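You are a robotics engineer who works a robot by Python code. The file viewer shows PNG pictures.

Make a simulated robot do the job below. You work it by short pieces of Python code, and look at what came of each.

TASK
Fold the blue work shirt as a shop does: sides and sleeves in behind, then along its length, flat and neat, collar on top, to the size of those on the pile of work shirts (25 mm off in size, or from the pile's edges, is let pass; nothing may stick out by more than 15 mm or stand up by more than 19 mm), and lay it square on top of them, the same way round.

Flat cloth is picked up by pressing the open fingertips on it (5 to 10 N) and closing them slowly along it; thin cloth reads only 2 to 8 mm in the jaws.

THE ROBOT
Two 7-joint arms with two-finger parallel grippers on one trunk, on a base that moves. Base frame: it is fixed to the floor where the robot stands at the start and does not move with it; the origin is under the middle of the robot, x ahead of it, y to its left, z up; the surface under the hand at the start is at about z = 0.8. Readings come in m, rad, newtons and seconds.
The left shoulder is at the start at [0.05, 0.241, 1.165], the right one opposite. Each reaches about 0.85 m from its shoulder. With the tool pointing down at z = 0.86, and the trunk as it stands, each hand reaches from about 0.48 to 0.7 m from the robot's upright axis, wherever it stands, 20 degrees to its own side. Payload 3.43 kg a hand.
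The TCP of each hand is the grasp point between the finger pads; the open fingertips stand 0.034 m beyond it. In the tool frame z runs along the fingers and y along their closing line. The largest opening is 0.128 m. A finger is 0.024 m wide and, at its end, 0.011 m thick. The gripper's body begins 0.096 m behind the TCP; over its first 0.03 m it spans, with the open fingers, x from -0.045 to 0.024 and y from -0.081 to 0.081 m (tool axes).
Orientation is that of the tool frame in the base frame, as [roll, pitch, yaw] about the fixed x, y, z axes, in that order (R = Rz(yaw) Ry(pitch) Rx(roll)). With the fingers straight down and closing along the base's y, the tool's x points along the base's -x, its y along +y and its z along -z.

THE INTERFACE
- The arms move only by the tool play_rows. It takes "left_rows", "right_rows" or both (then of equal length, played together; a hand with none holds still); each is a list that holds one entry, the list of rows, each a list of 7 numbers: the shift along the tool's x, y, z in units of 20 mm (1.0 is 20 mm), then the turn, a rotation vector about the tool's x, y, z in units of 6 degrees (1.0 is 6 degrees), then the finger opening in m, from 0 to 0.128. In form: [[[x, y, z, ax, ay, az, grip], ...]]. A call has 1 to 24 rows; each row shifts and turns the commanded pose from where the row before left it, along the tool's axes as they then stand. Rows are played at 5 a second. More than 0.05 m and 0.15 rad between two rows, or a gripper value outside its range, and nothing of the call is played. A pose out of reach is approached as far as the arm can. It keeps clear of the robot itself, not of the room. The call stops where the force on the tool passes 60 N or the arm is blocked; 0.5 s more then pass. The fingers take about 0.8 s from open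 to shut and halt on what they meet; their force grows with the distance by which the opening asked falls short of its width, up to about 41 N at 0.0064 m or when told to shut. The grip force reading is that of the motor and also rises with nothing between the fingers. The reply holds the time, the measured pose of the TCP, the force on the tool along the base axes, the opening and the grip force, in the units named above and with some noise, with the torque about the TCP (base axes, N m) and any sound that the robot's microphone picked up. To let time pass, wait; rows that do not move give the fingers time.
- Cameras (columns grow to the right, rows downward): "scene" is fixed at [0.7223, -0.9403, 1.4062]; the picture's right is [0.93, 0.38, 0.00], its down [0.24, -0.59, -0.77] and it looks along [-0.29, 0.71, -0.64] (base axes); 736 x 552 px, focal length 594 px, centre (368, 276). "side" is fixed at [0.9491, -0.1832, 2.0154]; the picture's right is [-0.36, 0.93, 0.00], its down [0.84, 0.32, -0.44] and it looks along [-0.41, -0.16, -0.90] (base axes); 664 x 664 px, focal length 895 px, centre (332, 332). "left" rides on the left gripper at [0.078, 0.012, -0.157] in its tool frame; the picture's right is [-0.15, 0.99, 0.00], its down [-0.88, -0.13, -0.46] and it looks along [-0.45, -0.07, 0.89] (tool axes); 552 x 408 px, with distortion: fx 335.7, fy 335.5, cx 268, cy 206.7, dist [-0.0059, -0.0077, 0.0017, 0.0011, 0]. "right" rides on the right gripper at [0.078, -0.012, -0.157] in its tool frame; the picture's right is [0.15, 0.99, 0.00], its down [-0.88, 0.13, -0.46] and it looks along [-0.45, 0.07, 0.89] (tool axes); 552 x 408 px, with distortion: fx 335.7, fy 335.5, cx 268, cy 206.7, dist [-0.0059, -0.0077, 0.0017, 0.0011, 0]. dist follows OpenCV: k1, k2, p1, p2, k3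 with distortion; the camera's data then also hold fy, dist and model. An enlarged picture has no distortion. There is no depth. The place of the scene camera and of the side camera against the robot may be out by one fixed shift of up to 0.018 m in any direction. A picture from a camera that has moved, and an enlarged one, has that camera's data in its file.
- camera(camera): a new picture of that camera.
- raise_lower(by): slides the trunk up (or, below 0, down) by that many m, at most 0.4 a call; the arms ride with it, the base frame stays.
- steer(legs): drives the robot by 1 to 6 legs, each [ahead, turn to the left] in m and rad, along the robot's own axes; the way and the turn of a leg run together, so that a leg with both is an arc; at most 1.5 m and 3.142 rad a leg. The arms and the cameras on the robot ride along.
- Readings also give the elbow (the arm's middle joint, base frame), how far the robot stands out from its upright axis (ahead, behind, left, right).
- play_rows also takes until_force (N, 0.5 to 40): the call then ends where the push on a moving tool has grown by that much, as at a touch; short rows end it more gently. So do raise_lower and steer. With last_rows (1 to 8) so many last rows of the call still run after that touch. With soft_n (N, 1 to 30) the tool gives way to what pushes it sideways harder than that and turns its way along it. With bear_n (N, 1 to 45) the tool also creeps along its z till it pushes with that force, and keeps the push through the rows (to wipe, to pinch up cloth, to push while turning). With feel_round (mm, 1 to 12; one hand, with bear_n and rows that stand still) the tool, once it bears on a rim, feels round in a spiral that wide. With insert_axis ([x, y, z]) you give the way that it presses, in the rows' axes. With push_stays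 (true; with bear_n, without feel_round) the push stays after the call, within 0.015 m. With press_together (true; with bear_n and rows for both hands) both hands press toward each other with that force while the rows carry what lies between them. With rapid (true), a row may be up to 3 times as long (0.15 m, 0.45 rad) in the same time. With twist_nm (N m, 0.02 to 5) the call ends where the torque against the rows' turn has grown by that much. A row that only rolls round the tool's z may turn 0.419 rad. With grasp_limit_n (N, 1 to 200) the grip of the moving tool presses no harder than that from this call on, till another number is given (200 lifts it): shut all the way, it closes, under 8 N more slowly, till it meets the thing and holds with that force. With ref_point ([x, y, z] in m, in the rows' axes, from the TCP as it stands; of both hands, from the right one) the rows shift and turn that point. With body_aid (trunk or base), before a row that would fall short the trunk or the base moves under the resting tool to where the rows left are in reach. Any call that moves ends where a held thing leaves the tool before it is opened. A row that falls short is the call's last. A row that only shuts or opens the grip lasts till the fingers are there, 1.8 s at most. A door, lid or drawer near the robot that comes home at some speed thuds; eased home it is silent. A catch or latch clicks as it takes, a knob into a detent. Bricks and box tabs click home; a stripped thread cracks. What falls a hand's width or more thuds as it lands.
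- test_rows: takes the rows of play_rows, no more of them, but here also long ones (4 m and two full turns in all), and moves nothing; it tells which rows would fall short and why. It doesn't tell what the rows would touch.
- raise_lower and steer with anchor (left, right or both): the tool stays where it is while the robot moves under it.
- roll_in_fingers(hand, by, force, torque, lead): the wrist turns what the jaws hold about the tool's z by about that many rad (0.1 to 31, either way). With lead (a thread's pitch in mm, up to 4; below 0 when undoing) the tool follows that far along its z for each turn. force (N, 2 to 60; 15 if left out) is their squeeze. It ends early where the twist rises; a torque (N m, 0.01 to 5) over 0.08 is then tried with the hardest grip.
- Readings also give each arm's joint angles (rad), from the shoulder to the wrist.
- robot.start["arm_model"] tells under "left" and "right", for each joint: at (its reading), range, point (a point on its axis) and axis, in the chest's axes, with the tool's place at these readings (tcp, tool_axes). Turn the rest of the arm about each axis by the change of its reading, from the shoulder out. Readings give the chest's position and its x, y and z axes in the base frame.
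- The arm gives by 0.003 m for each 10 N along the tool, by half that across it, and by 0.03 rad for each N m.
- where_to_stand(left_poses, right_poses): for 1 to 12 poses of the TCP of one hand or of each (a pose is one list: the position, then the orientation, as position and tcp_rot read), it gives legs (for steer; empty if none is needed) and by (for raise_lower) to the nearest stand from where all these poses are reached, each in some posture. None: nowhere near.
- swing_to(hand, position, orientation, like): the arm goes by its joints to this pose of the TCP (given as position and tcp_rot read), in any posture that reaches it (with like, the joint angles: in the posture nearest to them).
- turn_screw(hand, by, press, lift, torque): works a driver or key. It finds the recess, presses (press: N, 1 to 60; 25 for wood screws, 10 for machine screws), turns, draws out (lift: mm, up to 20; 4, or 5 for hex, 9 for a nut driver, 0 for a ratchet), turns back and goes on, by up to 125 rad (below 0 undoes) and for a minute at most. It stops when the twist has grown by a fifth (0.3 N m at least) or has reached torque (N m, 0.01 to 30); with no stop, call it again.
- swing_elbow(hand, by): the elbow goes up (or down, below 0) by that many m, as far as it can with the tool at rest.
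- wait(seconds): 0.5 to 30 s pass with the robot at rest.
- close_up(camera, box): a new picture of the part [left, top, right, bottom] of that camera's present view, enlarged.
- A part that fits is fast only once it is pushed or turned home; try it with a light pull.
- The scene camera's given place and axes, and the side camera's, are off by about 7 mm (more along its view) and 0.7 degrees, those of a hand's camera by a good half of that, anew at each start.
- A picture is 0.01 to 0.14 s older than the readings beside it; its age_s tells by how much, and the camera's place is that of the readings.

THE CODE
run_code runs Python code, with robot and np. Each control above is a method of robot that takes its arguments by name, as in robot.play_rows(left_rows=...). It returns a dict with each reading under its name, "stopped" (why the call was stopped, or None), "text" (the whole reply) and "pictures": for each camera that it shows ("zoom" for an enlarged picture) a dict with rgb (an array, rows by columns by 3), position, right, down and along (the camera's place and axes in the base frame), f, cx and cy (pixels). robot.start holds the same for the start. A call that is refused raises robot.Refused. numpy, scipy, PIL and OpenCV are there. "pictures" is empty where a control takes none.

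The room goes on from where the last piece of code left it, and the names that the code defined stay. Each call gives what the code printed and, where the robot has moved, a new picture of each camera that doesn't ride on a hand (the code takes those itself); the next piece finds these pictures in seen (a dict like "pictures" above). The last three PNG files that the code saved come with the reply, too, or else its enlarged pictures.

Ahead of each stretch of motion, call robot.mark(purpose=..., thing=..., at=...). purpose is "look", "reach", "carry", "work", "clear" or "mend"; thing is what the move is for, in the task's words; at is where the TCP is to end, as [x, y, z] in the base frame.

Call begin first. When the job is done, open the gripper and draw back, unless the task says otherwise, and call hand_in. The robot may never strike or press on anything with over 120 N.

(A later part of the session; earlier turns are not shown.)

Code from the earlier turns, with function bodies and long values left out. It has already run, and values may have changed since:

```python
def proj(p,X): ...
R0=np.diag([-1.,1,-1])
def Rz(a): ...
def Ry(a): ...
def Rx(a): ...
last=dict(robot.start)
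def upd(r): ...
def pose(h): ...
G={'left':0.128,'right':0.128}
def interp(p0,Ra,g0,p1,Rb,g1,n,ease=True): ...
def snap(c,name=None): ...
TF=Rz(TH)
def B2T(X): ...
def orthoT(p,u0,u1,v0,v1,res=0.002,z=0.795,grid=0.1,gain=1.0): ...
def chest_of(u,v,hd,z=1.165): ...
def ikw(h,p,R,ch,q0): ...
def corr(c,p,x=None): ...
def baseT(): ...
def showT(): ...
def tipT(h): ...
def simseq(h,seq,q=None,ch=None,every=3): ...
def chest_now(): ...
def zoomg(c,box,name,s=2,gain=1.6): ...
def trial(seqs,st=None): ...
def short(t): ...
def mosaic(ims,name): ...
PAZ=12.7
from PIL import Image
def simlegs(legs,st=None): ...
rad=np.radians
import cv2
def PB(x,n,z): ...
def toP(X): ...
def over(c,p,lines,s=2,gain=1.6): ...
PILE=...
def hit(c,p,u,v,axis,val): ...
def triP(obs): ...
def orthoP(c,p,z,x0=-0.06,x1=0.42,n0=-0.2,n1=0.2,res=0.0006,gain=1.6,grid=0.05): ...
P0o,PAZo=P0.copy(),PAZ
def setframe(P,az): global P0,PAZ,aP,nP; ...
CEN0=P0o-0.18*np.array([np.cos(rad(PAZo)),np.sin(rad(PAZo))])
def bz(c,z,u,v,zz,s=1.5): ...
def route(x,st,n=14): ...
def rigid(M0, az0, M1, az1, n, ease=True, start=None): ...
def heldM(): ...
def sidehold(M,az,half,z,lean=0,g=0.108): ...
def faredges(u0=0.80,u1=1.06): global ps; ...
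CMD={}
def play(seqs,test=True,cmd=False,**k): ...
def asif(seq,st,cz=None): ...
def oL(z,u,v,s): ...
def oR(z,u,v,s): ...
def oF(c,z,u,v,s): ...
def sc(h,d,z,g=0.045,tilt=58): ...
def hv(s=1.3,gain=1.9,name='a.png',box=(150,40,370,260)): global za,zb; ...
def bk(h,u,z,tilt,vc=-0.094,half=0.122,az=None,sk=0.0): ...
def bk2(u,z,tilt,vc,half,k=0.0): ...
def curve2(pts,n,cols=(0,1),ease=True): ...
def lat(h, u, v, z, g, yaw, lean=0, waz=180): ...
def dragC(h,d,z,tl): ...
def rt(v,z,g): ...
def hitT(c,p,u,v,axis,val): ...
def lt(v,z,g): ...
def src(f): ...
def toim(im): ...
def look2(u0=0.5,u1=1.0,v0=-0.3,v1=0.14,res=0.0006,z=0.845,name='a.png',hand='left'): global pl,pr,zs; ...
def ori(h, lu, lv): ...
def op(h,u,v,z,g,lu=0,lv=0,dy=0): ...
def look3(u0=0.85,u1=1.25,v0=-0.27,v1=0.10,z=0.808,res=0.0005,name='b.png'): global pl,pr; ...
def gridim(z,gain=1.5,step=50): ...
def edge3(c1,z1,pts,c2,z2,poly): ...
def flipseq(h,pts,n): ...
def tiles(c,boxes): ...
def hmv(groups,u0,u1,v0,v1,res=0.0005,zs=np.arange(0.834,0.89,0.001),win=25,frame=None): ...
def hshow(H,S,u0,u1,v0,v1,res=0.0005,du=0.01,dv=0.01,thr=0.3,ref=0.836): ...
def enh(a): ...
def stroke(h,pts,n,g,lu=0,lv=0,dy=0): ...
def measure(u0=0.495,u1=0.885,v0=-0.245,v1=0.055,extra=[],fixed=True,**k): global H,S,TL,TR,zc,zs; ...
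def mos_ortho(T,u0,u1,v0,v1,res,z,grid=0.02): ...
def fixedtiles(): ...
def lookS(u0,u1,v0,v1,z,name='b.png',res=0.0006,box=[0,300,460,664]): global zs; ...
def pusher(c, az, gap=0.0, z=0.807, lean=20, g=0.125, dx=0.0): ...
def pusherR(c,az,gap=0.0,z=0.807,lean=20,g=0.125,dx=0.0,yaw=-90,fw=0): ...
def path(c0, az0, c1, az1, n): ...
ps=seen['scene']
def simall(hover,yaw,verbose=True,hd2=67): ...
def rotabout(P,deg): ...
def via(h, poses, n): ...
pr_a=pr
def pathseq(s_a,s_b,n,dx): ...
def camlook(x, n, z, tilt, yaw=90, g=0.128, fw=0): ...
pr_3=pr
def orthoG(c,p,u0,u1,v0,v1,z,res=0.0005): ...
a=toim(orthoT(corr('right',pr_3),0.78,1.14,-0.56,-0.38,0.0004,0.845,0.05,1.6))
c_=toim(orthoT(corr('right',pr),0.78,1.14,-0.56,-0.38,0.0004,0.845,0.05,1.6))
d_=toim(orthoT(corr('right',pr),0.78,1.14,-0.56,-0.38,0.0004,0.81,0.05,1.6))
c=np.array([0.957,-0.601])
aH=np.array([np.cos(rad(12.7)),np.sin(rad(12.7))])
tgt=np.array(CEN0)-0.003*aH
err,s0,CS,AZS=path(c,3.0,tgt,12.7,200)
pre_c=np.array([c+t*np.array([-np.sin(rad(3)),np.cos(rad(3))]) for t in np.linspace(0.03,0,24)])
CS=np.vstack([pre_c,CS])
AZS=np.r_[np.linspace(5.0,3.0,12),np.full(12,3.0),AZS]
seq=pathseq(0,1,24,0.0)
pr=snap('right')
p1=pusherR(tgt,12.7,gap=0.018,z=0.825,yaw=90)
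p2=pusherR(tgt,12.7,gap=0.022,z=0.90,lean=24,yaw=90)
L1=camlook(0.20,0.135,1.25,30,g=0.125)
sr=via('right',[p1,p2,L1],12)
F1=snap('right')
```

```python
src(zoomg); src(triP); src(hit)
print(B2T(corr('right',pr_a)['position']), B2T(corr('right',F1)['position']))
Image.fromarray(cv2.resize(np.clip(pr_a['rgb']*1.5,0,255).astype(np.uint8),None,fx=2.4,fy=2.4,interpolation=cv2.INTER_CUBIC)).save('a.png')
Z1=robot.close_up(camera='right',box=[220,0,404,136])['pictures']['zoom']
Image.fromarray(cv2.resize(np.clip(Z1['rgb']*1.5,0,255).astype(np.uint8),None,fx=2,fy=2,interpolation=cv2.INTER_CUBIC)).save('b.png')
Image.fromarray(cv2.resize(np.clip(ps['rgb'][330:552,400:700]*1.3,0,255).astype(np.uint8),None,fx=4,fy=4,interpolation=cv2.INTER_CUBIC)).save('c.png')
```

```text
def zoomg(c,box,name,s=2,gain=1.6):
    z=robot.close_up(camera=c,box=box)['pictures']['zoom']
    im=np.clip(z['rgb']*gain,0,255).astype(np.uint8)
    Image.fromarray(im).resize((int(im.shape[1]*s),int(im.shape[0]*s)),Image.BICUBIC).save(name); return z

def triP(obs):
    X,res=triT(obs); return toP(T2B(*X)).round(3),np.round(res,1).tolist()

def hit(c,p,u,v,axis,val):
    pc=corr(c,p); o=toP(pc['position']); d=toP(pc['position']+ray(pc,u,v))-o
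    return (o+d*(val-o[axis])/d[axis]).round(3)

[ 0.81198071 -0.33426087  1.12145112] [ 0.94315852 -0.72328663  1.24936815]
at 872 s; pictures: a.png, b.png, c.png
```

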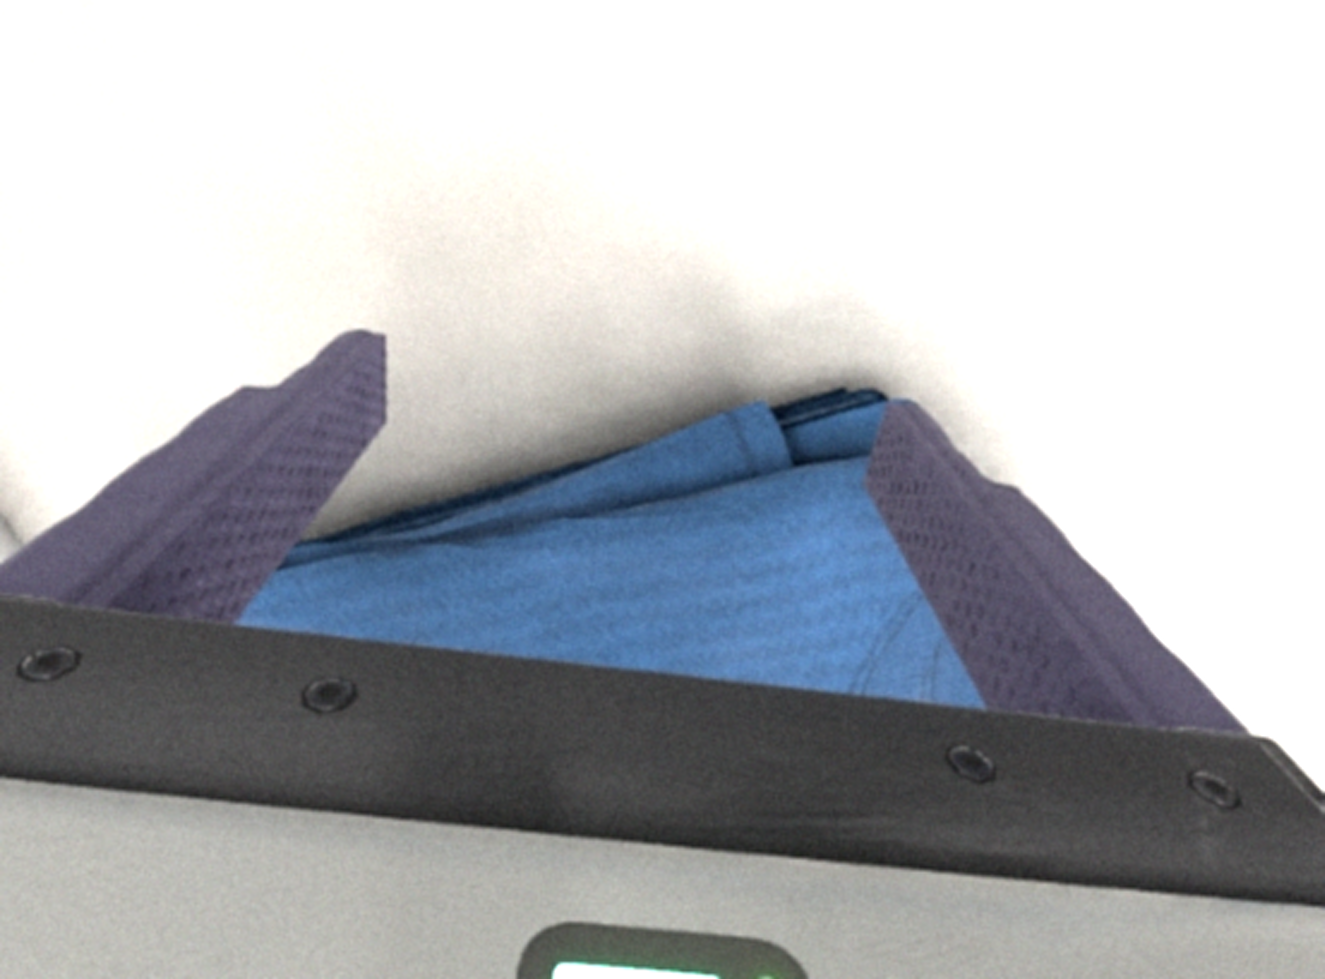

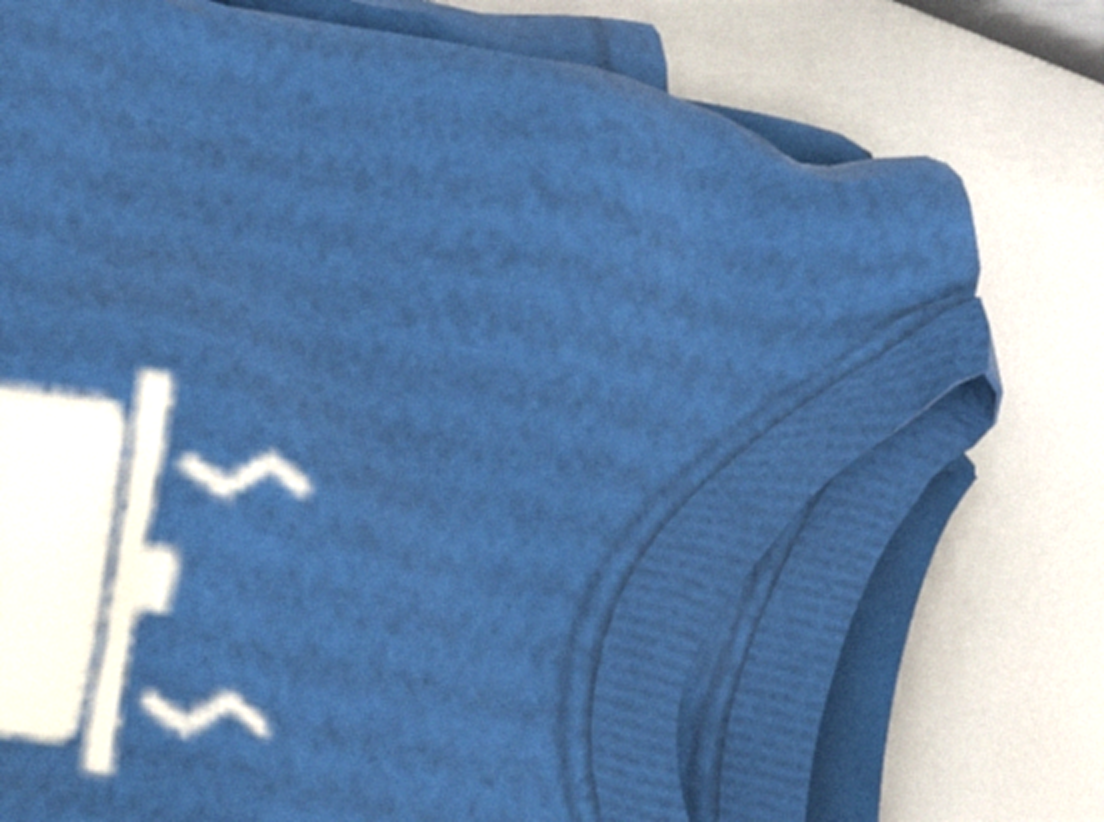

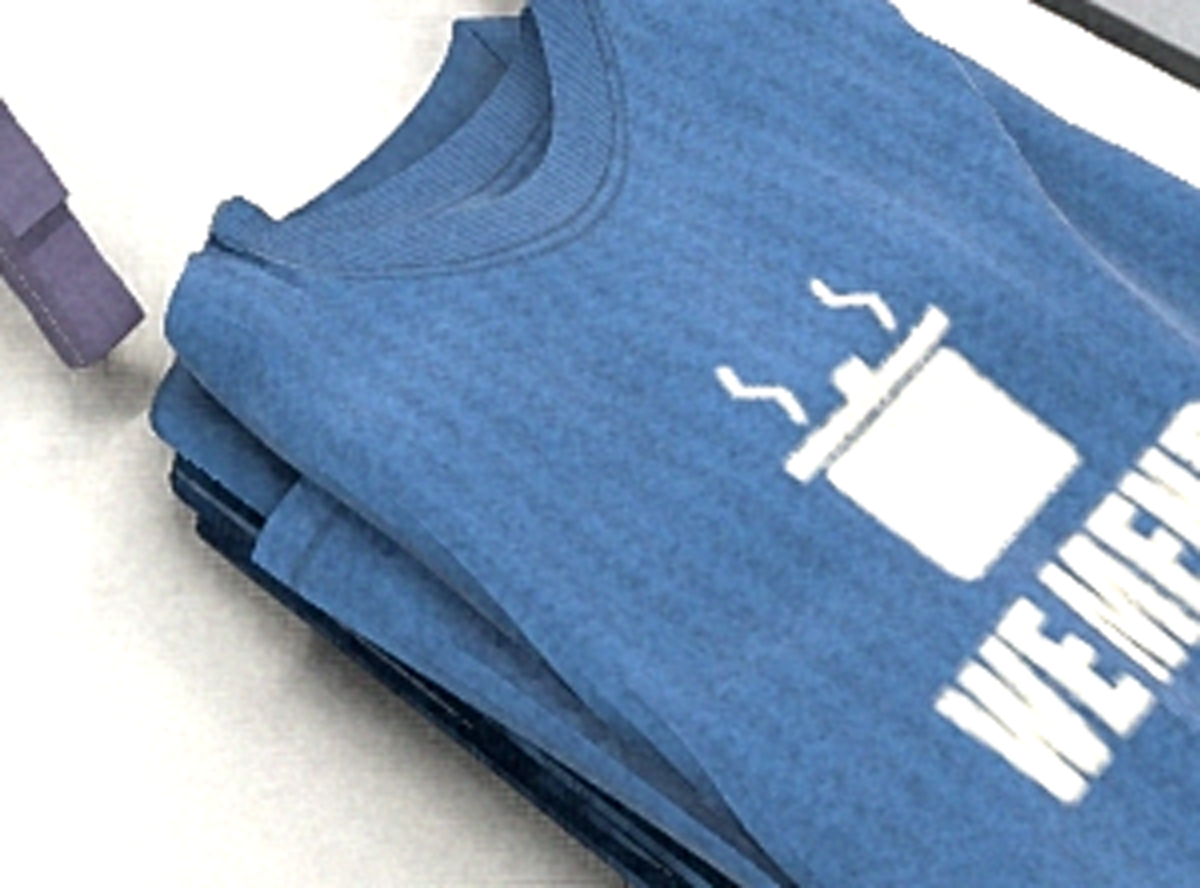

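```python
f=lambda x,y,s:((x+.5)/s-.5,(y+.5)/s-.5)
print('outboard view')
for nm,xy,zs in[('hem',(765,402),(0.83,0.836,0.842,0.848)),('slab top edge',(783,430),(0.826,0.832)),('slab top edge',(887,402),(0.826,0.832)),('slab bottom',(845,388),(0.802,0.81)),('slab bottom',(400,515),(0.802,0.81)),('top',(790,465),(0.85,0.858)),('top',(570,519),(0.85,0.858)),('top',(280,568),(0.85,0.858)),('hem mid',(540,480),(0.836,0.842))]:
    print(nm,[hitT('right',pr_a,*f(*xy,2.4),2,z).tolist() for z in zs])
print('inboard view')
for nm,xy,zs in[('hem',(654,25),(0.83,0.836,0.842,0.848)),('slab top edge',(700,100),(0.826,0.832)),('slab top edge',(840,134),(0.826,0.832)),('top',(600,68),(0.85,0.858)),('top',(230,5),(0.85,0.858)),('hem mid',(460,10),(0.836,0.842)),('upper collar tip',(975,472),(0.826,0.832))]:
    print(nm,[hit('right',Z1,*f(*xy,2),2,z).tolist() for z in zs])
```

```text
outboard view
hem [[0.8489, -0.2424, 0.83], [0.8482, -0.2443, 0.836], [0.8474, -0.2462, 0.842], [0.8466, -0.2481, 0.848]]
slab top edge [[0.8459, -0.2284, 0.826], [0.8452, -0.2306, 0.832]]
slab top edge [[0.8064, -0.229, 0.826], [0.8065, -0.2311, 0.832]]
slab bottom [[0.8203, -0.2306, 0.802], [0.8201, -0.2332, 0.81]]
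slab bottom [[1.0346, -0.2265, 0.802], [1.029, -0.2292, 0.81]]
top [[0.8442, -0.2234, 0.85], [0.8433, -0.2267, 0.858]]
top [[0.932, -0.2232, 0.85], [0.9284, -0.2264, 0.858]]
top [[1.0684, -0.2332, 0.85], [1.0609, -0.2362, 0.858]]
hem mid [[0.9438, -0.2372, 0.836], [0.941, -0.2392, 0.842]]
inboard view
hem [[0.279, -0.16, 0.83], [0.278, -0.156, 0.836], [0.277, -0.151, 0.842], [0.276, -0.147, 0.848]]
slab top edge [[0.292, -0.147, 0.826], [0.29, -0.143, 0.832]]
slab top edge [[0.324, -0.145, 0.826], [0.322, -0.141, 0.832]]
top [[0.265, -0.135, 0.85], [0.264, -0.129, 0.858]]
top [[0.187, -0.135, 0.85], [0.188, -0.129, 0.858]]
hem mid [[0.236, -0.152, 0.836], [0.235, -0.147, 0.842]]
upper collar tip [[0.362, -0.074, 0.826], [0.36, -0.071, 0.832]]
at 872 s; pictures: none, as the robot has not moved
```

```python
def tuck(x,n,z,g=0.02,fw=30,lam=15,daz=0):
    R=TF@Rz(PAZ+daz)@Rx(-lam)@Ry(-fw)@Rz(-90)@R0
    return PB(x,n,z)-0.034*R[:,2],R,g
def bodyv(P):
    p,R,g=P; pts=[[x,y,z] for x in(-0.024,0.024) for y in(-0.075,0.075) for z in(-0.096,-0.126)]+[[-0.045,y,z] for y in(-0.025,0.025) for z in(-0.096,-0.15)]
    w=np.array([B2T(p+R@np.array(k)) for k in pts]); wr=B2T(p-0.236*R[:,2]); cam=B2T(p+R@np.array([0.078,-0.012,-0.157]))
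    return 'body v %.3f z %.3f wrist'%(w[:,1].min(),w[:,2].min()),wr.round(3),'cam',cam.round(3)
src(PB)
T0=tuck(0.24,-0.18,0.818); print(bodyv(T0), (TF.T@T0[1]).round(2))
b=B2T(last['chest position']); cz=last['chest position'][2]
legs=[[0,np.radians(-60)],[0.12,0],[0,np.radians(15)]]
st=simlegs(legs,(b[0],b[1],52.2))
H=op('right',0.84,-0.80,0.97,0.10,lu=25,lv=-12,dy=-180)
for sgn in(1,-1):
    q=np.array(last['right_joint angles']); ch=chest_now(); p0,Ra=pose('right')
    Rn=op('right',0.84,-0.80,0.97,0.10,lu=25,lv=-12,dy=0)[1]
    me=0
    for i,(pp,RR,g) in enumerate(interp(p0,Ra,0.125,H[0],Rn,0.1,24)):
        RR=RR@Rz(sgn*180*(i+1)/24); q,e,el=ikw('right',pp,RR,ch,q); me=max(me,e)
        if i==11: print('  mid x',(TF.T@RR)[:,0].round(2))
    print(sgn,q.round(2),round(me,4),el.round(2))
    if me<0.002: qH=q
q=qH
for s in [(b[0],b[1],h) for h in(40,25,10,0,-8)]+[(b[0]+0.06,b[1]-0.008,-8),(st[0],st[1],-8),st]:
    ch=chest_of(*s,cz); q,e,el=ikw('right',H[0],H[1],ch,q); print(np.round(s,3),q.round(2),round(e,4),el.round(2))
for P in[tuck(0.26,-0.17,0.93),T0,tuck(0.24,-0.157,0.818)]:
    q,e,el=ikw('right',P[0],P[1],ch,q); print(q.round(2),round(e,4),el.round(2),bodyv(P))
```

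```text
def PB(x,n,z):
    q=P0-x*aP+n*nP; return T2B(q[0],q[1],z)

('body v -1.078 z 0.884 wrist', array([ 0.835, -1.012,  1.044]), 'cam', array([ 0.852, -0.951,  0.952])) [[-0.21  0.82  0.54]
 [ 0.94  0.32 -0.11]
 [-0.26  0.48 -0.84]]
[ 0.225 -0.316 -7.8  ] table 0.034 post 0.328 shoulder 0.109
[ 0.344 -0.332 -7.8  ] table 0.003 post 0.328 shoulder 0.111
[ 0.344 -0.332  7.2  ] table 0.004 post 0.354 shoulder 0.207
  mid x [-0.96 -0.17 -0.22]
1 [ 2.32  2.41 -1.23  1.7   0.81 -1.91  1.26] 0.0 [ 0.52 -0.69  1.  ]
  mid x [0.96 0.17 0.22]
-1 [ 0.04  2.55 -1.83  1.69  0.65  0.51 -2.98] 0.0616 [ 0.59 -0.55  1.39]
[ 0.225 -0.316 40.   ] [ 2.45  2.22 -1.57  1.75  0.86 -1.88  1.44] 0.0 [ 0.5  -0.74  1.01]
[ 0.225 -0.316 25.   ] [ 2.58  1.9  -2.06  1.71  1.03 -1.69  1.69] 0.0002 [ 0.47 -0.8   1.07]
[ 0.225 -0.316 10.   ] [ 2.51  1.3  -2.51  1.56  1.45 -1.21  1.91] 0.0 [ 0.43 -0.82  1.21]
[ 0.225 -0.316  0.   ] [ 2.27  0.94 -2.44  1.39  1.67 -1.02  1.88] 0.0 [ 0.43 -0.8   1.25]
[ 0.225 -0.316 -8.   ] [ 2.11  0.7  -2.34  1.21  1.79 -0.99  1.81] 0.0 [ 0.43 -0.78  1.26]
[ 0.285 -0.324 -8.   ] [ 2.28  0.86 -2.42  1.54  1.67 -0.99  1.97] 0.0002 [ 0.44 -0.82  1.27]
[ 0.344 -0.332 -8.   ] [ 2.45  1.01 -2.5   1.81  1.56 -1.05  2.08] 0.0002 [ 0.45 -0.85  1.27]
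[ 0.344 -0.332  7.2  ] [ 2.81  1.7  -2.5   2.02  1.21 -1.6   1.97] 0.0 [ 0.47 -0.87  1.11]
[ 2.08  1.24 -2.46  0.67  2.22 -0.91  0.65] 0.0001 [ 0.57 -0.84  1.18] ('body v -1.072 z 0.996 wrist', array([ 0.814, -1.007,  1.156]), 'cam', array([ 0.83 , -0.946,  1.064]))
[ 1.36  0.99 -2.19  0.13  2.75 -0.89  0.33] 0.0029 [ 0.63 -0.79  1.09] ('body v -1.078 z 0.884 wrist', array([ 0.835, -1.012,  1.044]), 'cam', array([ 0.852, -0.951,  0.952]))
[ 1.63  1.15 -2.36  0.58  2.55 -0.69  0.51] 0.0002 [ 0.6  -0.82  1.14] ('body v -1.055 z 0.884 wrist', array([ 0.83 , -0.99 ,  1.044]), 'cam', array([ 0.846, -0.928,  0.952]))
at 872 s; pictures: none, as the robot has not moved
```

```python
p0,Ra=CMD['right'][:2]
H=op('right',0.85,-0.82,0.97,0.06,lu=25,lv=-12,dy=-180); Rn=op('right',0.85,-0.82,0.97,0.06,lu=25,lv=-12,dy=0)[1]
sr=[(pp,RR@Rz(180*(i+1)/24),g) for i,(pp,RR,g) in enumerate(interp(p0,Ra,0.125,H[0],Rn,0.06,24))]
print(short(trial({'right':sr})))
robot.mark(purpose='mend',thing='right hem corner of the blue work shirt',at=list(np.round(H[0],3)))
play({'right':sr},cmd=True)
showT()
F2=snap('right'); Image.fromarray(over('right',F2,[PILE])).save('a.png')
```

```text
every row is in reach
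t 877.6 stopped None base (np.float64(0.227), np.float64(-0.316), np.float64(52.2)) chest z 1.1431 out [0.52, 0.28, 0.54, 0.84]
  left [0.3645 0.1495 0.986 ] z [ 0.4   0.5  -0.77] y [0.48 0.6  0.64] F [-3.4  0.7  0.1] w 0.1001 gf 0.0 el [0.01 0.17 1.22] q [ 1.98  0.88 -1.9   2.4   1.02 -1.34  0.03]
  right [ 0.8351 -0.8138  0.9997] z [ 0.42 -0.18 -0.89] y [0.91 0.09 0.41] F [ 0.6 -0.5  0.7] w 0.059 gf 0.0 el [ 0.51 -0.7   1.02] q [ 2.22  2.4  -1.22  1.59  0.87 -1.82  1.25]
at 878 s; pictures: scene, side, a.png
```

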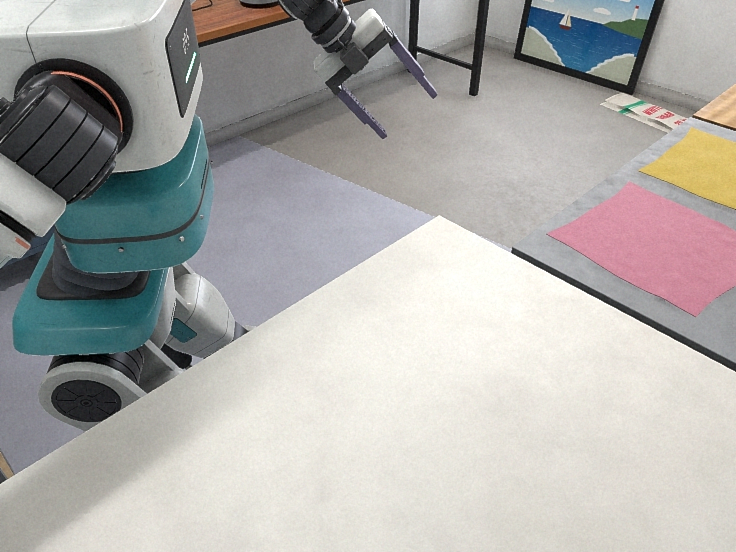

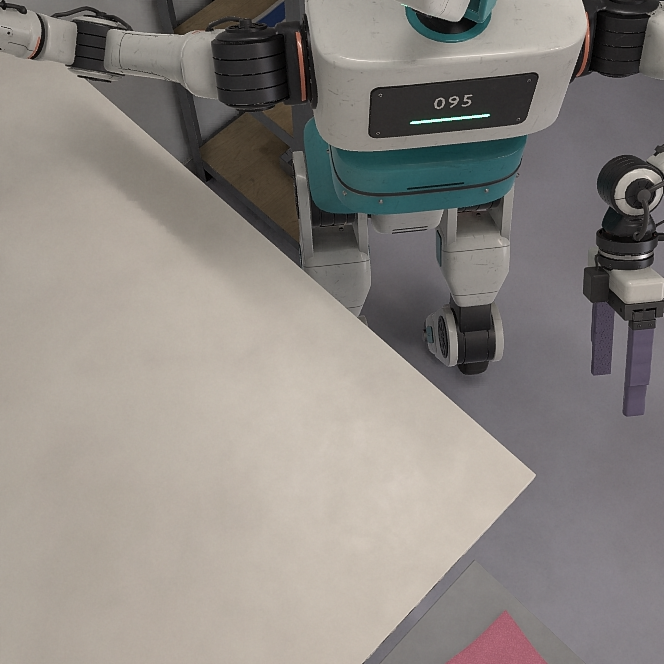

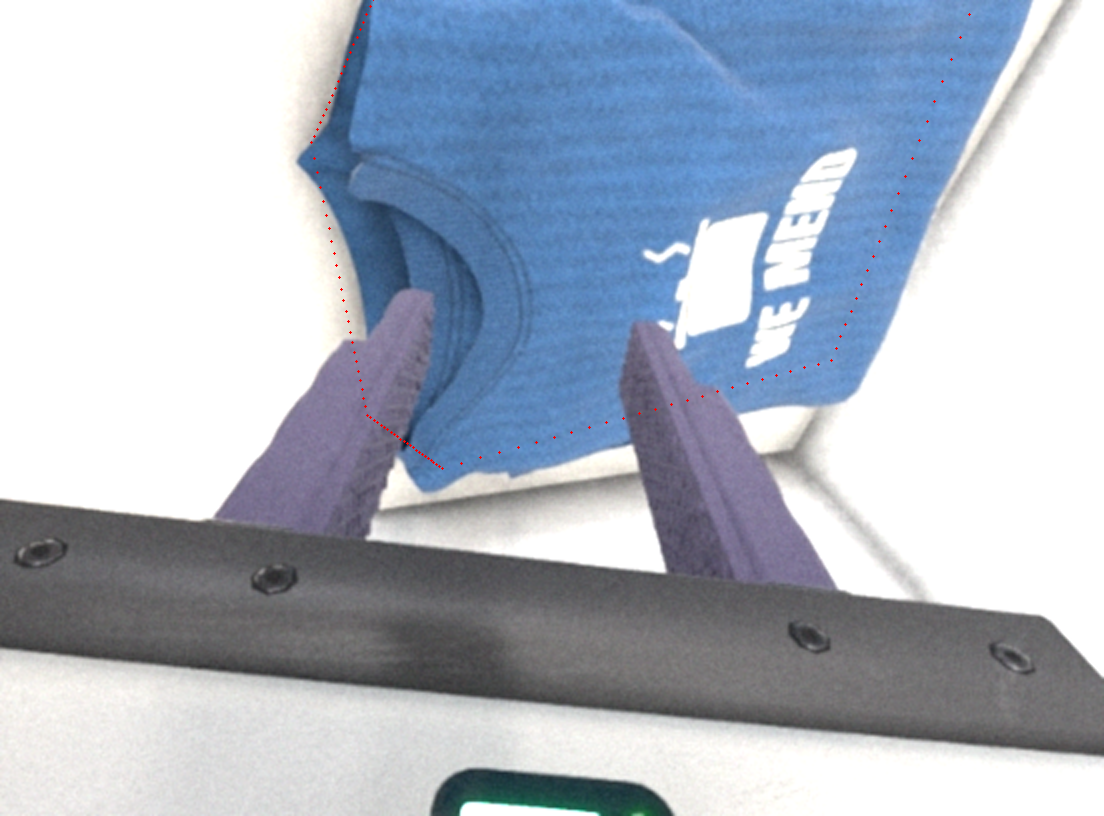

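```python
upd(robot.steer(legs=[[0,float(np.radians(-60.5))]],anchor='right'))
showT(); b=B2T(last['chest position']); print(b)
simlegs([[0.115,0],[0,np.radians(15)]],(b[0],b[1],baseT()[2]))
```

```text
t 887.2 stopped None base (np.float64(0.225), np.float64(-0.314), np.float64(-9.1)) chest z 1.1436 out [0.73, 0.28, 0.53, 0.5]
  left [ 0.7009 -0.2146  0.9861] z [ 0.63 -0.11 -0.77] y [ 0.75 -0.13  0.64] F [-2.3  0.1 -0.2] w 0.1001 gf 0.0 el [0.54 0.11 1.22] q [ 1.96  0.88 -1.89  2.39  1.02 -1.35  0.03]
  right [ 0.828  -0.8227  0.9998] z [ 0.42 -0.2  -0.89] y [0.91 0.07 0.41] F [ 0.6 -0.4  0.9] w 0.059 gf 0.0 el [ 0.43 -0.79  1.23] q [ 1.96  0.73 -2.1   1.09  1.67 -1.09  1.73]
[ 0.22529901 -0.3159806   1.1436    ]
[ 0.339 -0.334 -9.1  ] table 0.005 post 0.328 shoulder 0.106
[ 0.339 -0.334  5.9  ] table 0.006 post 0.350 shoulder 0.196
at 887 s; pictures: scene, side
```

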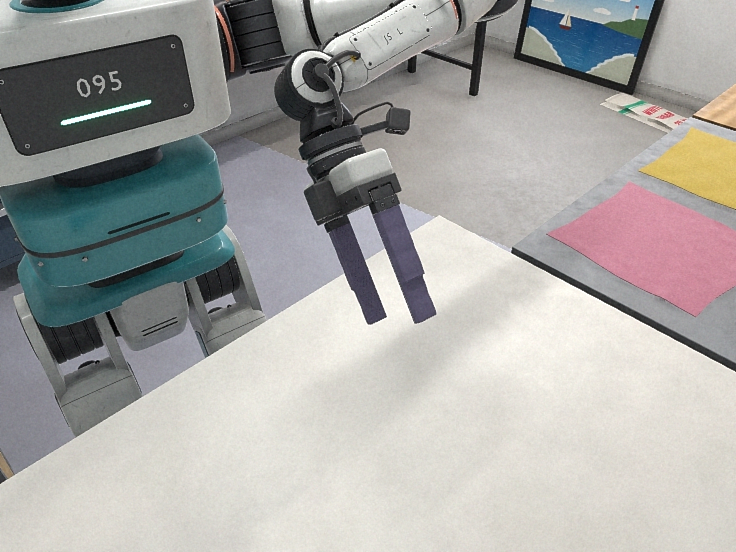

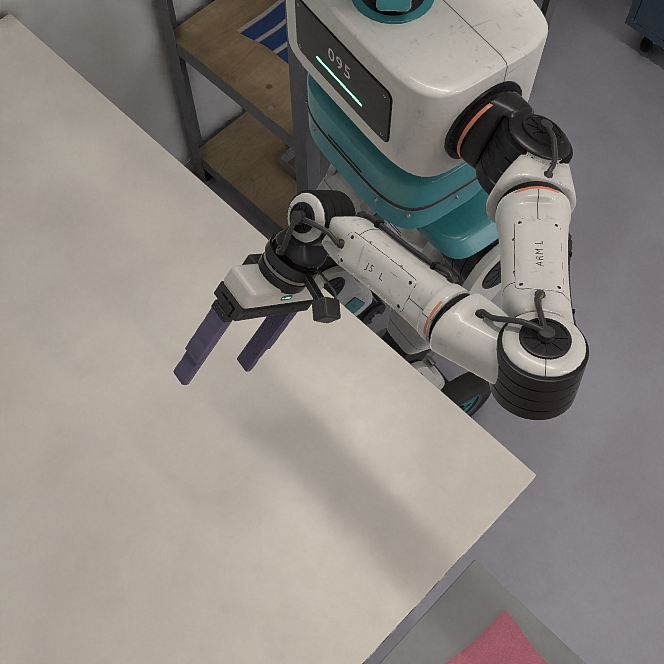

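```python
upd(robot.steer(legs=[[0.114,0]]))
print(B2T(last['chest position']),baseT(),last['stopped'])
upd(robot.steer(legs=[[0,float(np.radians(15))]],anchor='right'))
for h in('left','right'): CMD[h]=(*pose(h),G[h])
showT(); b=B2T(last['chest position']); print(b)
F3=snap('right'); Image.fromarray(over('right',F3,[PILE])).save('a.png')
for fw,lam in[(30,15),(35,15),(35,18)]:
    A=tuck(0.255,-0.165,0.92,fw=fw,lam=lam); T0=tuck(0.24,-0.18,0.818,fw=fw,lam=lam)
    print(fw,lam,short(trial({'right':via('right',[A,T0],16)+[tuck(0.24,-0.157,0.818,fw=fw,lam=lam)]})),bodyv(T0))
```

```text
[ 0.33640997 -0.3339404   1.1436    ] (np.float64(0.336), np.float64(-0.338), np.float64(-9.3)) None
t 891.9 stopped None base (np.float64(0.336), np.float64(-0.336), np.float64(5.7)) chest z 1.1434 out [0.6, 0.28, 0.54, 0.59]
  left [ 0.7696 -0.1135  0.9861] z [ 0.64  0.06 -0.77] y [0.76 0.07 0.64] F [-3.7  2.4  1.2] w 0.1001 gf 0.1 el [0.54 0.16 1.22] q [ 1.96  0.88 -1.88  2.39  1.02 -1.35  0.03]
  right [ 0.9387 -0.8411  1.0004] z [ 0.42 -0.2  -0.89] y [0.91 0.07 0.41] F [0.5 0.4 1.4] w 0.059 gf 0.1 el [ 0.54 -0.84  1.2 ] q [ 2.18  1.23 -2.17  1.41  1.45 -1.21  1.83]
[ 0.33640997 -0.3339404   1.1434    ]
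30 15 right hand would fall short: row 14, 15, 16 (row 14: the arm is stretched; short by 0.009 m and 0.0 rad; another posture of the arm reaches the last pose) ('body v -1.078 z 0.884 wrist', array([ 0.835, -1.012,  1.044]), 'cam', array([ 0.852, -0.951,  0.952]))
35 15 right hand would fall short: row 15, 16 (row 15: the arm is stretched; short by 0.004 m and 0.0 rad; another posture of the arm reaches the last pose) ('body v -1.081 z 0.873 wrist', array([ 0.817, -1.02 ,  1.032]), 'cam', array([ 0.839, -0.956,  0.942]))
35 18 every row is in reach ('body v -1.076 z 0.871 wrist', array([ 0.814, -1.009,  1.028]), 'cam', array([ 0.838, -0.95 ,  0.936]))
at 892 s; pictures: scene, side, a.png
```

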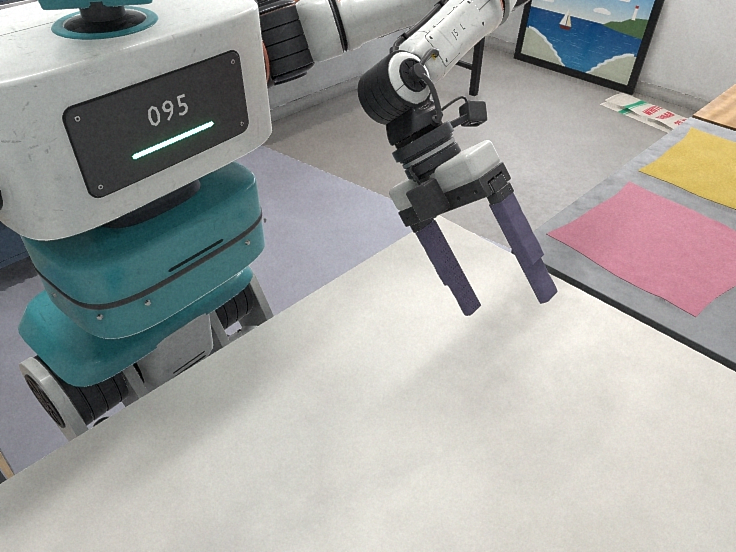

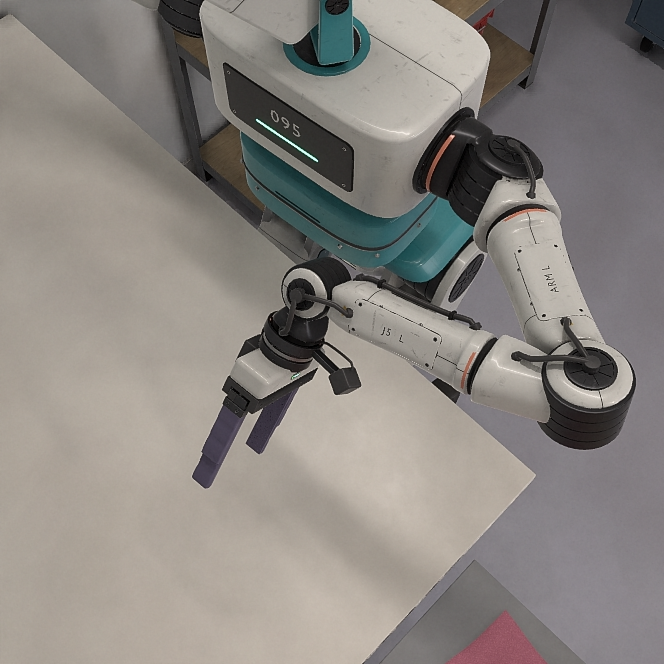

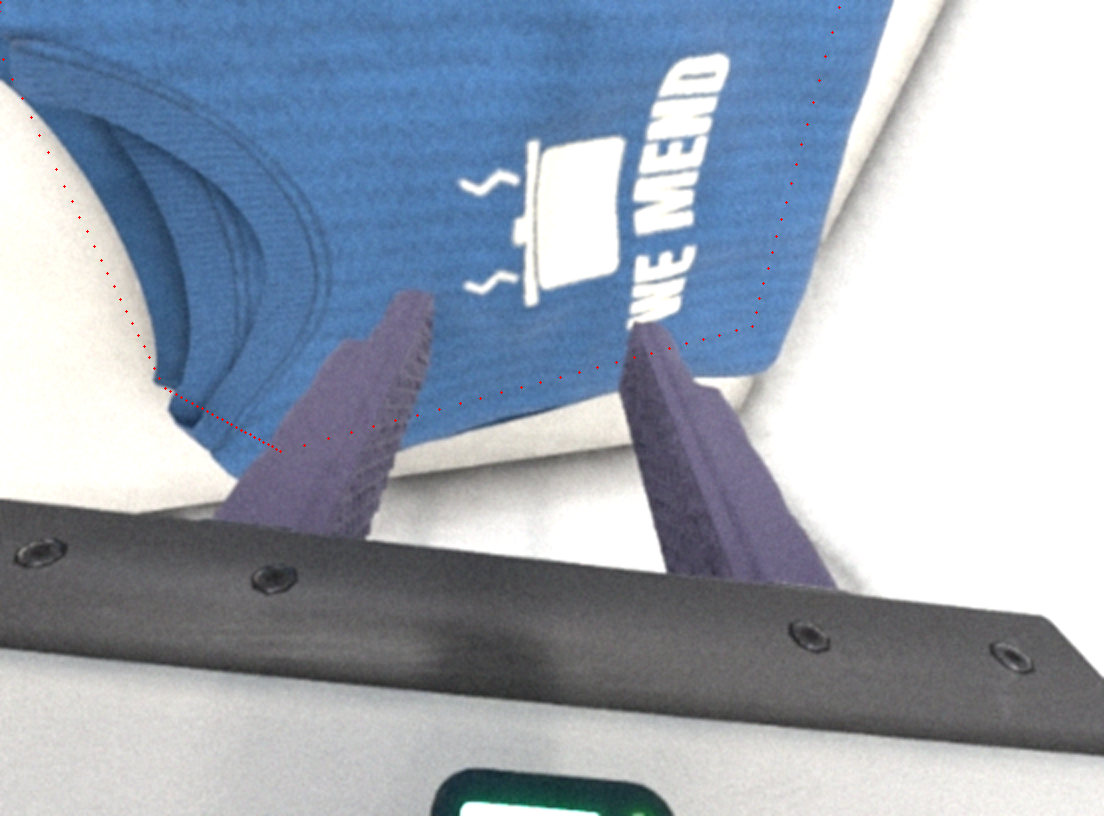

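```python
K=dict(fw=36,lam=18)
A=tuck(0.25,-0.176,0.875,**K); T0=tuck(0.236,-0.181,0.819,**K)
M=tuck(0.25,-0.12,0.93,g=0.03,fw=33,lam=18)
sr=via('right',[M,A],10)
print(short(trial({'right':sr+interp(*A,*T0,5)+[tuck(0.236,-0.157,0.819,**K)]})),bodyv(A),bodyv(T0))
simseq('right',sr+interp(*A,*T0,5),every=5)
robot.mark(purpose='mend',thing='right hem corner of the blue work shirt',at=list(np.round(T0[0],3)))
play({'right':sr},cmd=True)
showT(); print(toP(pose('right')[0]+0.034*pose('right')[1][:,2]))
F4=snap('right'); Image.fromarray(over('right',F4,[PILE])).save('a.png')
```

```text
every row is in reach ('body v -1.075 z 0.926 wrist', array([ 0.8  , -1.009,  1.083]), 'cam', array([ 0.824, -0.95 ,  0.991])) ('body v -1.077 z 0.870 wrist', array([ 0.815, -1.01 ,  1.027]), 'cam', array([ 0.839, -0.951,  0.935]))
right 0 [ 0.937 -0.857  0.999] [ 2.18  1.26 -2.17  1.4   1.45 -1.18  1.74] 0.0 el [ 0.53 -0.85  1.2 ]
right 5 [ 0.937 -0.976  0.959] [ 2.05  1.39 -2.17  1.1   1.69 -0.85  1.05] 0.0002 el [ 0.51 -0.86  1.17]
right 10 [ 0.951 -1.036  0.893] [ 1.61  1.22 -2.06  0.62  2.32 -0.7   0.49] 0.0001 el [ 0.56 -0.84  1.14]
right 14 [ 0.963 -1.038  0.845] [ 1.33  1.03 -1.91  0.26  2.57 -0.75  0.27] 0.0002 el [ 0.6  -0.81  1.09]
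t 894.5 stopped None base (np.float64(0.336), np.float64(-0.336), np.float64(5.7)) chest z 1.1435 out [0.58, 0.28, 0.54, 0.79]
  left [ 0.7696 -0.1134  0.9861] z [ 0.64  0.06 -0.77] y [0.76 0.07 0.64] F [-3.5  0.8  0.1] w 0.1001 gf 0.0 el [0.54 0.16 1.22] q [ 1.96  0.88 -1.88  2.4   1.02 -1.35  0.03]
  right [ 0.9487 -1.0355  0.9012] z [ 0.63 -0.12 -0.77] y [0.75 0.36 0.56] F [ 0.7 -0.5  2.3] w 0.02 gf 0.1 el [ 0.55 -0.84  1.14] q [ 1.59  1.25 -1.93  0.66  2.18 -0.73  0.55]
[ 0.24968696 -0.17583144  0.8750796 ]
at 895 s; pictures: scene, side, a.png
```

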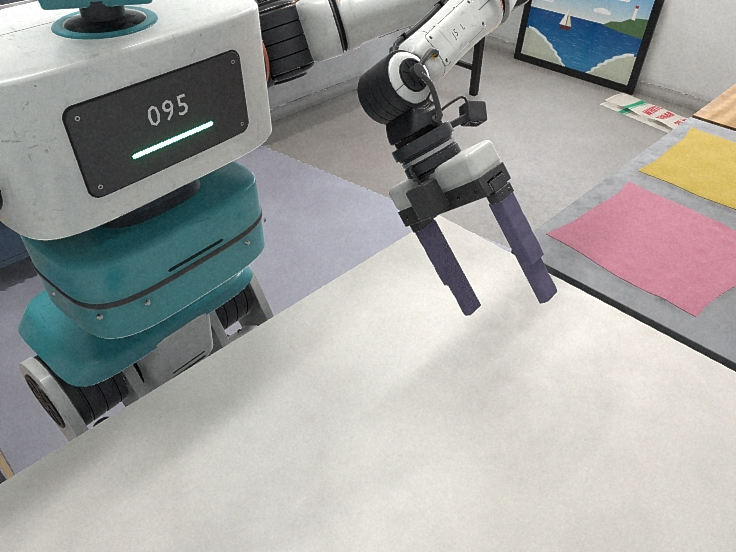

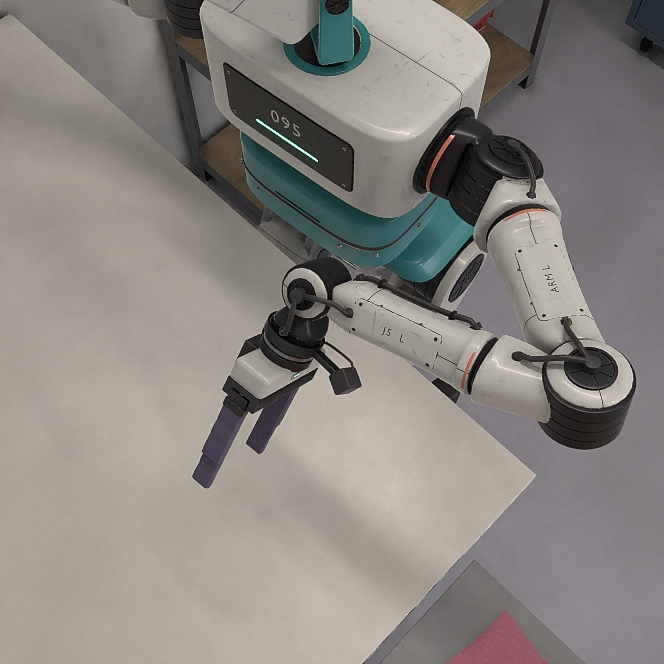

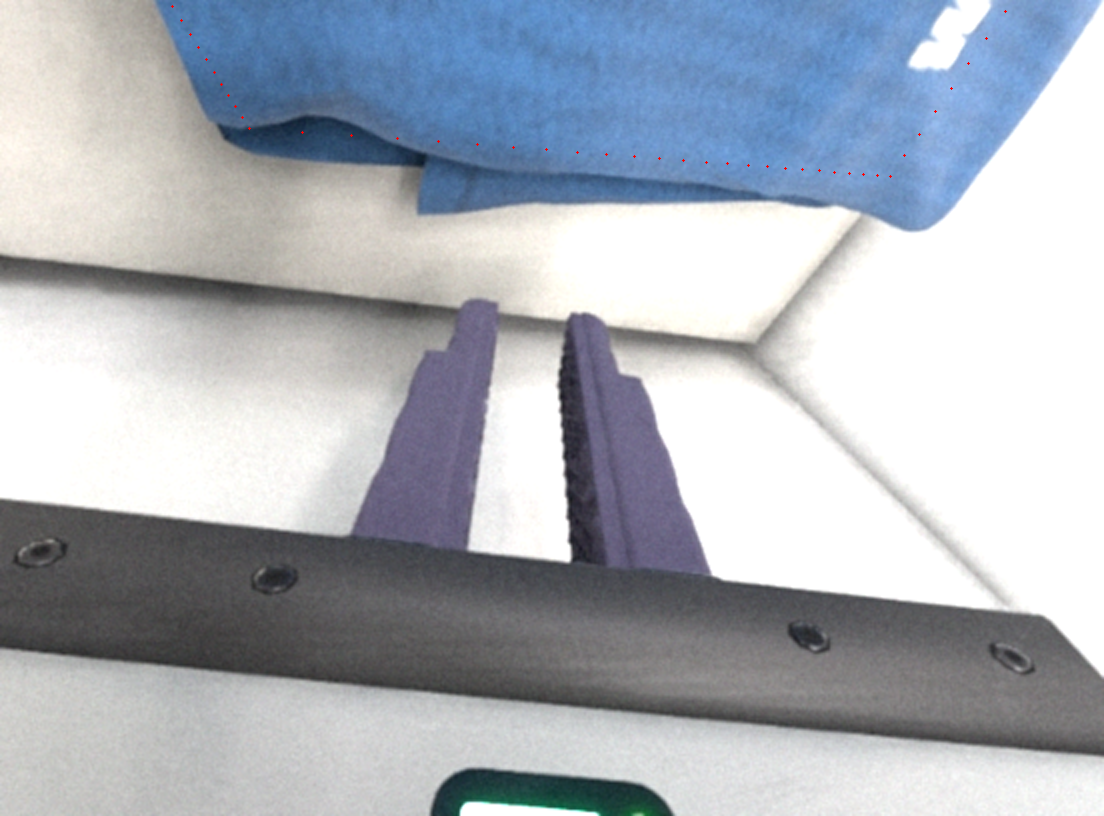

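```python
print('hem',triP([('right',F4,*f(418,213,2)),('right',Z1,*f(654,25,2)),('right',F2,*f(511,477,2))]))
print('hem',triP([('right',F4,*f(418,213,2)),('right',F2,*f(511,477,2))]))
print('slab corner',triP([('right',F4,*f(238,147,2)),('right',Z1,*f(845,136,2))]))
print('far right corner',triP([('right',F4,*f(925,229,2)),('right',F3,*f(768,372,2)),('right',F2,*f(852,398,2))]))
for nm,xy,zs in[('hem',(418,213),(0.83,0.836,0.842)),('slab',(400,165),(0.826,0.832)),('slab',(270,156),(0.826,0.832)),('hem2',(540,203),(0.836,0.842)),('hem3',(700,202),(0.836,0.842)),('hem4',(830,206),(0.836,0.842)),('top',(430,155),(0.85,0.858)),('top',(600,175),(0.85,0.858)),('top',(760,193),(0.85,0.858)),('top',(915,231),(0.85,0.858)),('table edge',(400,303),(0.80,))]:
    print(nm,[hit('right',F4,*f(*xy,2),2,z).tolist() for z in zs])
print(toP(corr('right',F4)['position']))
```

```text
hem (array([ 0.277, -0.154,  0.839]), [[-0.9, -2.0], [-1.3, -0.6], [0.0, 0.7]])
hem (array([ 0.275, -0.156,  0.836]), [[-1.1, -0.8], [0.5, 0.2]])
slab corner (array([ 0.324, -0.142,  0.83 ]), [[-0.0, -0.1], [0.0, -0.2]])
far right corner (array([ 0.009, -0.148,  0.862]), [[0.5, 0.3], [0.8, -1.1], [-1.1, 0.7]])
hem [[0.27, -0.16, 0.83], [0.274, -0.157, 0.836], [0.278, -0.153, 0.842]]
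slab [[0.277, -0.147, 0.826], [0.281, -0.144, 0.832]]
slab [[0.314, -0.146, 0.826], [0.316, -0.143, 0.832]]
hem2 [[0.23, -0.153, 0.836], [0.235, -0.149, 0.842]]
hem3 [[0.151, -0.151, 0.836], [0.16, -0.148, 0.842]]
hem4 [[0.057, -0.151, 0.836], [0.069, -0.148, 0.842]]
top [[0.283, -0.132, 0.85], [0.287, -0.128, 0.858]]
top [[0.223, -0.135, 0.85], [0.231, -0.131, 0.858]]
top [[0.139, -0.139, 0.85], [0.151, -0.134, 0.858]]
top [[-0.013, -0.157, 0.85], [0.008, -0.151, 0.858]]
table edge [[0.251, -0.219, 0.8]]
[ 0.3700439  -0.06031822  0.99665845]
at 895 s; pictures: none, as the robot has not moved
```

```python
T0=tuck(0.236,-0.180,0.820,**K); T1=tuck(0.236,-0.167,0.820,**K)
sr=interp(*CMD['right'],*T0,6)
play({'right':sr},cmd=True)
F5=snap('right'); print(toP(pose('right')[0]+0.034*pose('right')[1][:,2]).round(4),B2T(last['right_force']).round(1))
if abs(B2T(last['right_force'])[2])<5:
    play({'right':interp(*CMD['right'],*T1,4)},cmd=True)
showT(); print(toP(pose('right')[0]+0.034*pose('right')[1][:,2]).round(4))
F6=snap('right')
Image.fromarray(np.vstack([cv2.resize(np.clip(p['rgb'][:250]*1.4,0,255).astype(np.uint8),None,fx=2.2,fy=2.2,interpolation=cv2.INTER_CUBIC) for p in(F5,F6)])).save('a.png')
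```

```text
[ 0.2363 -0.1805  0.8204] [ 0.2 -0.8  1.6]
t 897.7 stopped None base (np.float64(0.336), np.float64(-0.336), np.float64(5.7)) chest z 1.1435 out [0.59, 0.28, 0.54, 0.78]
  left [ 0.7695 -0.1134  0.9861] z [ 0.64  0.06 -0.77] y [0.76 0.07 0.64] F [-3.6  0.7  0. ] w 0.1001 gf 0.1 el [0.54 0.16 1.22] q [ 1.96  0.88 -1.88  2.4   1.02 -1.35  0.03]
  right [ 0.9589 -1.0243  0.846 ] z [ 0.63 -0.12 -0.77] y [0.75 0.35 0.56] F [ 1.  -1.1  2.2] w 0.02 gf 0.1 el [ 0.57 -0.83  1.11] q [ 1.37  1.17 -1.84  0.56  2.31 -0.64  0.47]
[ 0.2372 -0.1673  0.8199]
at 898 s; pictures: scene, side, a.png
```

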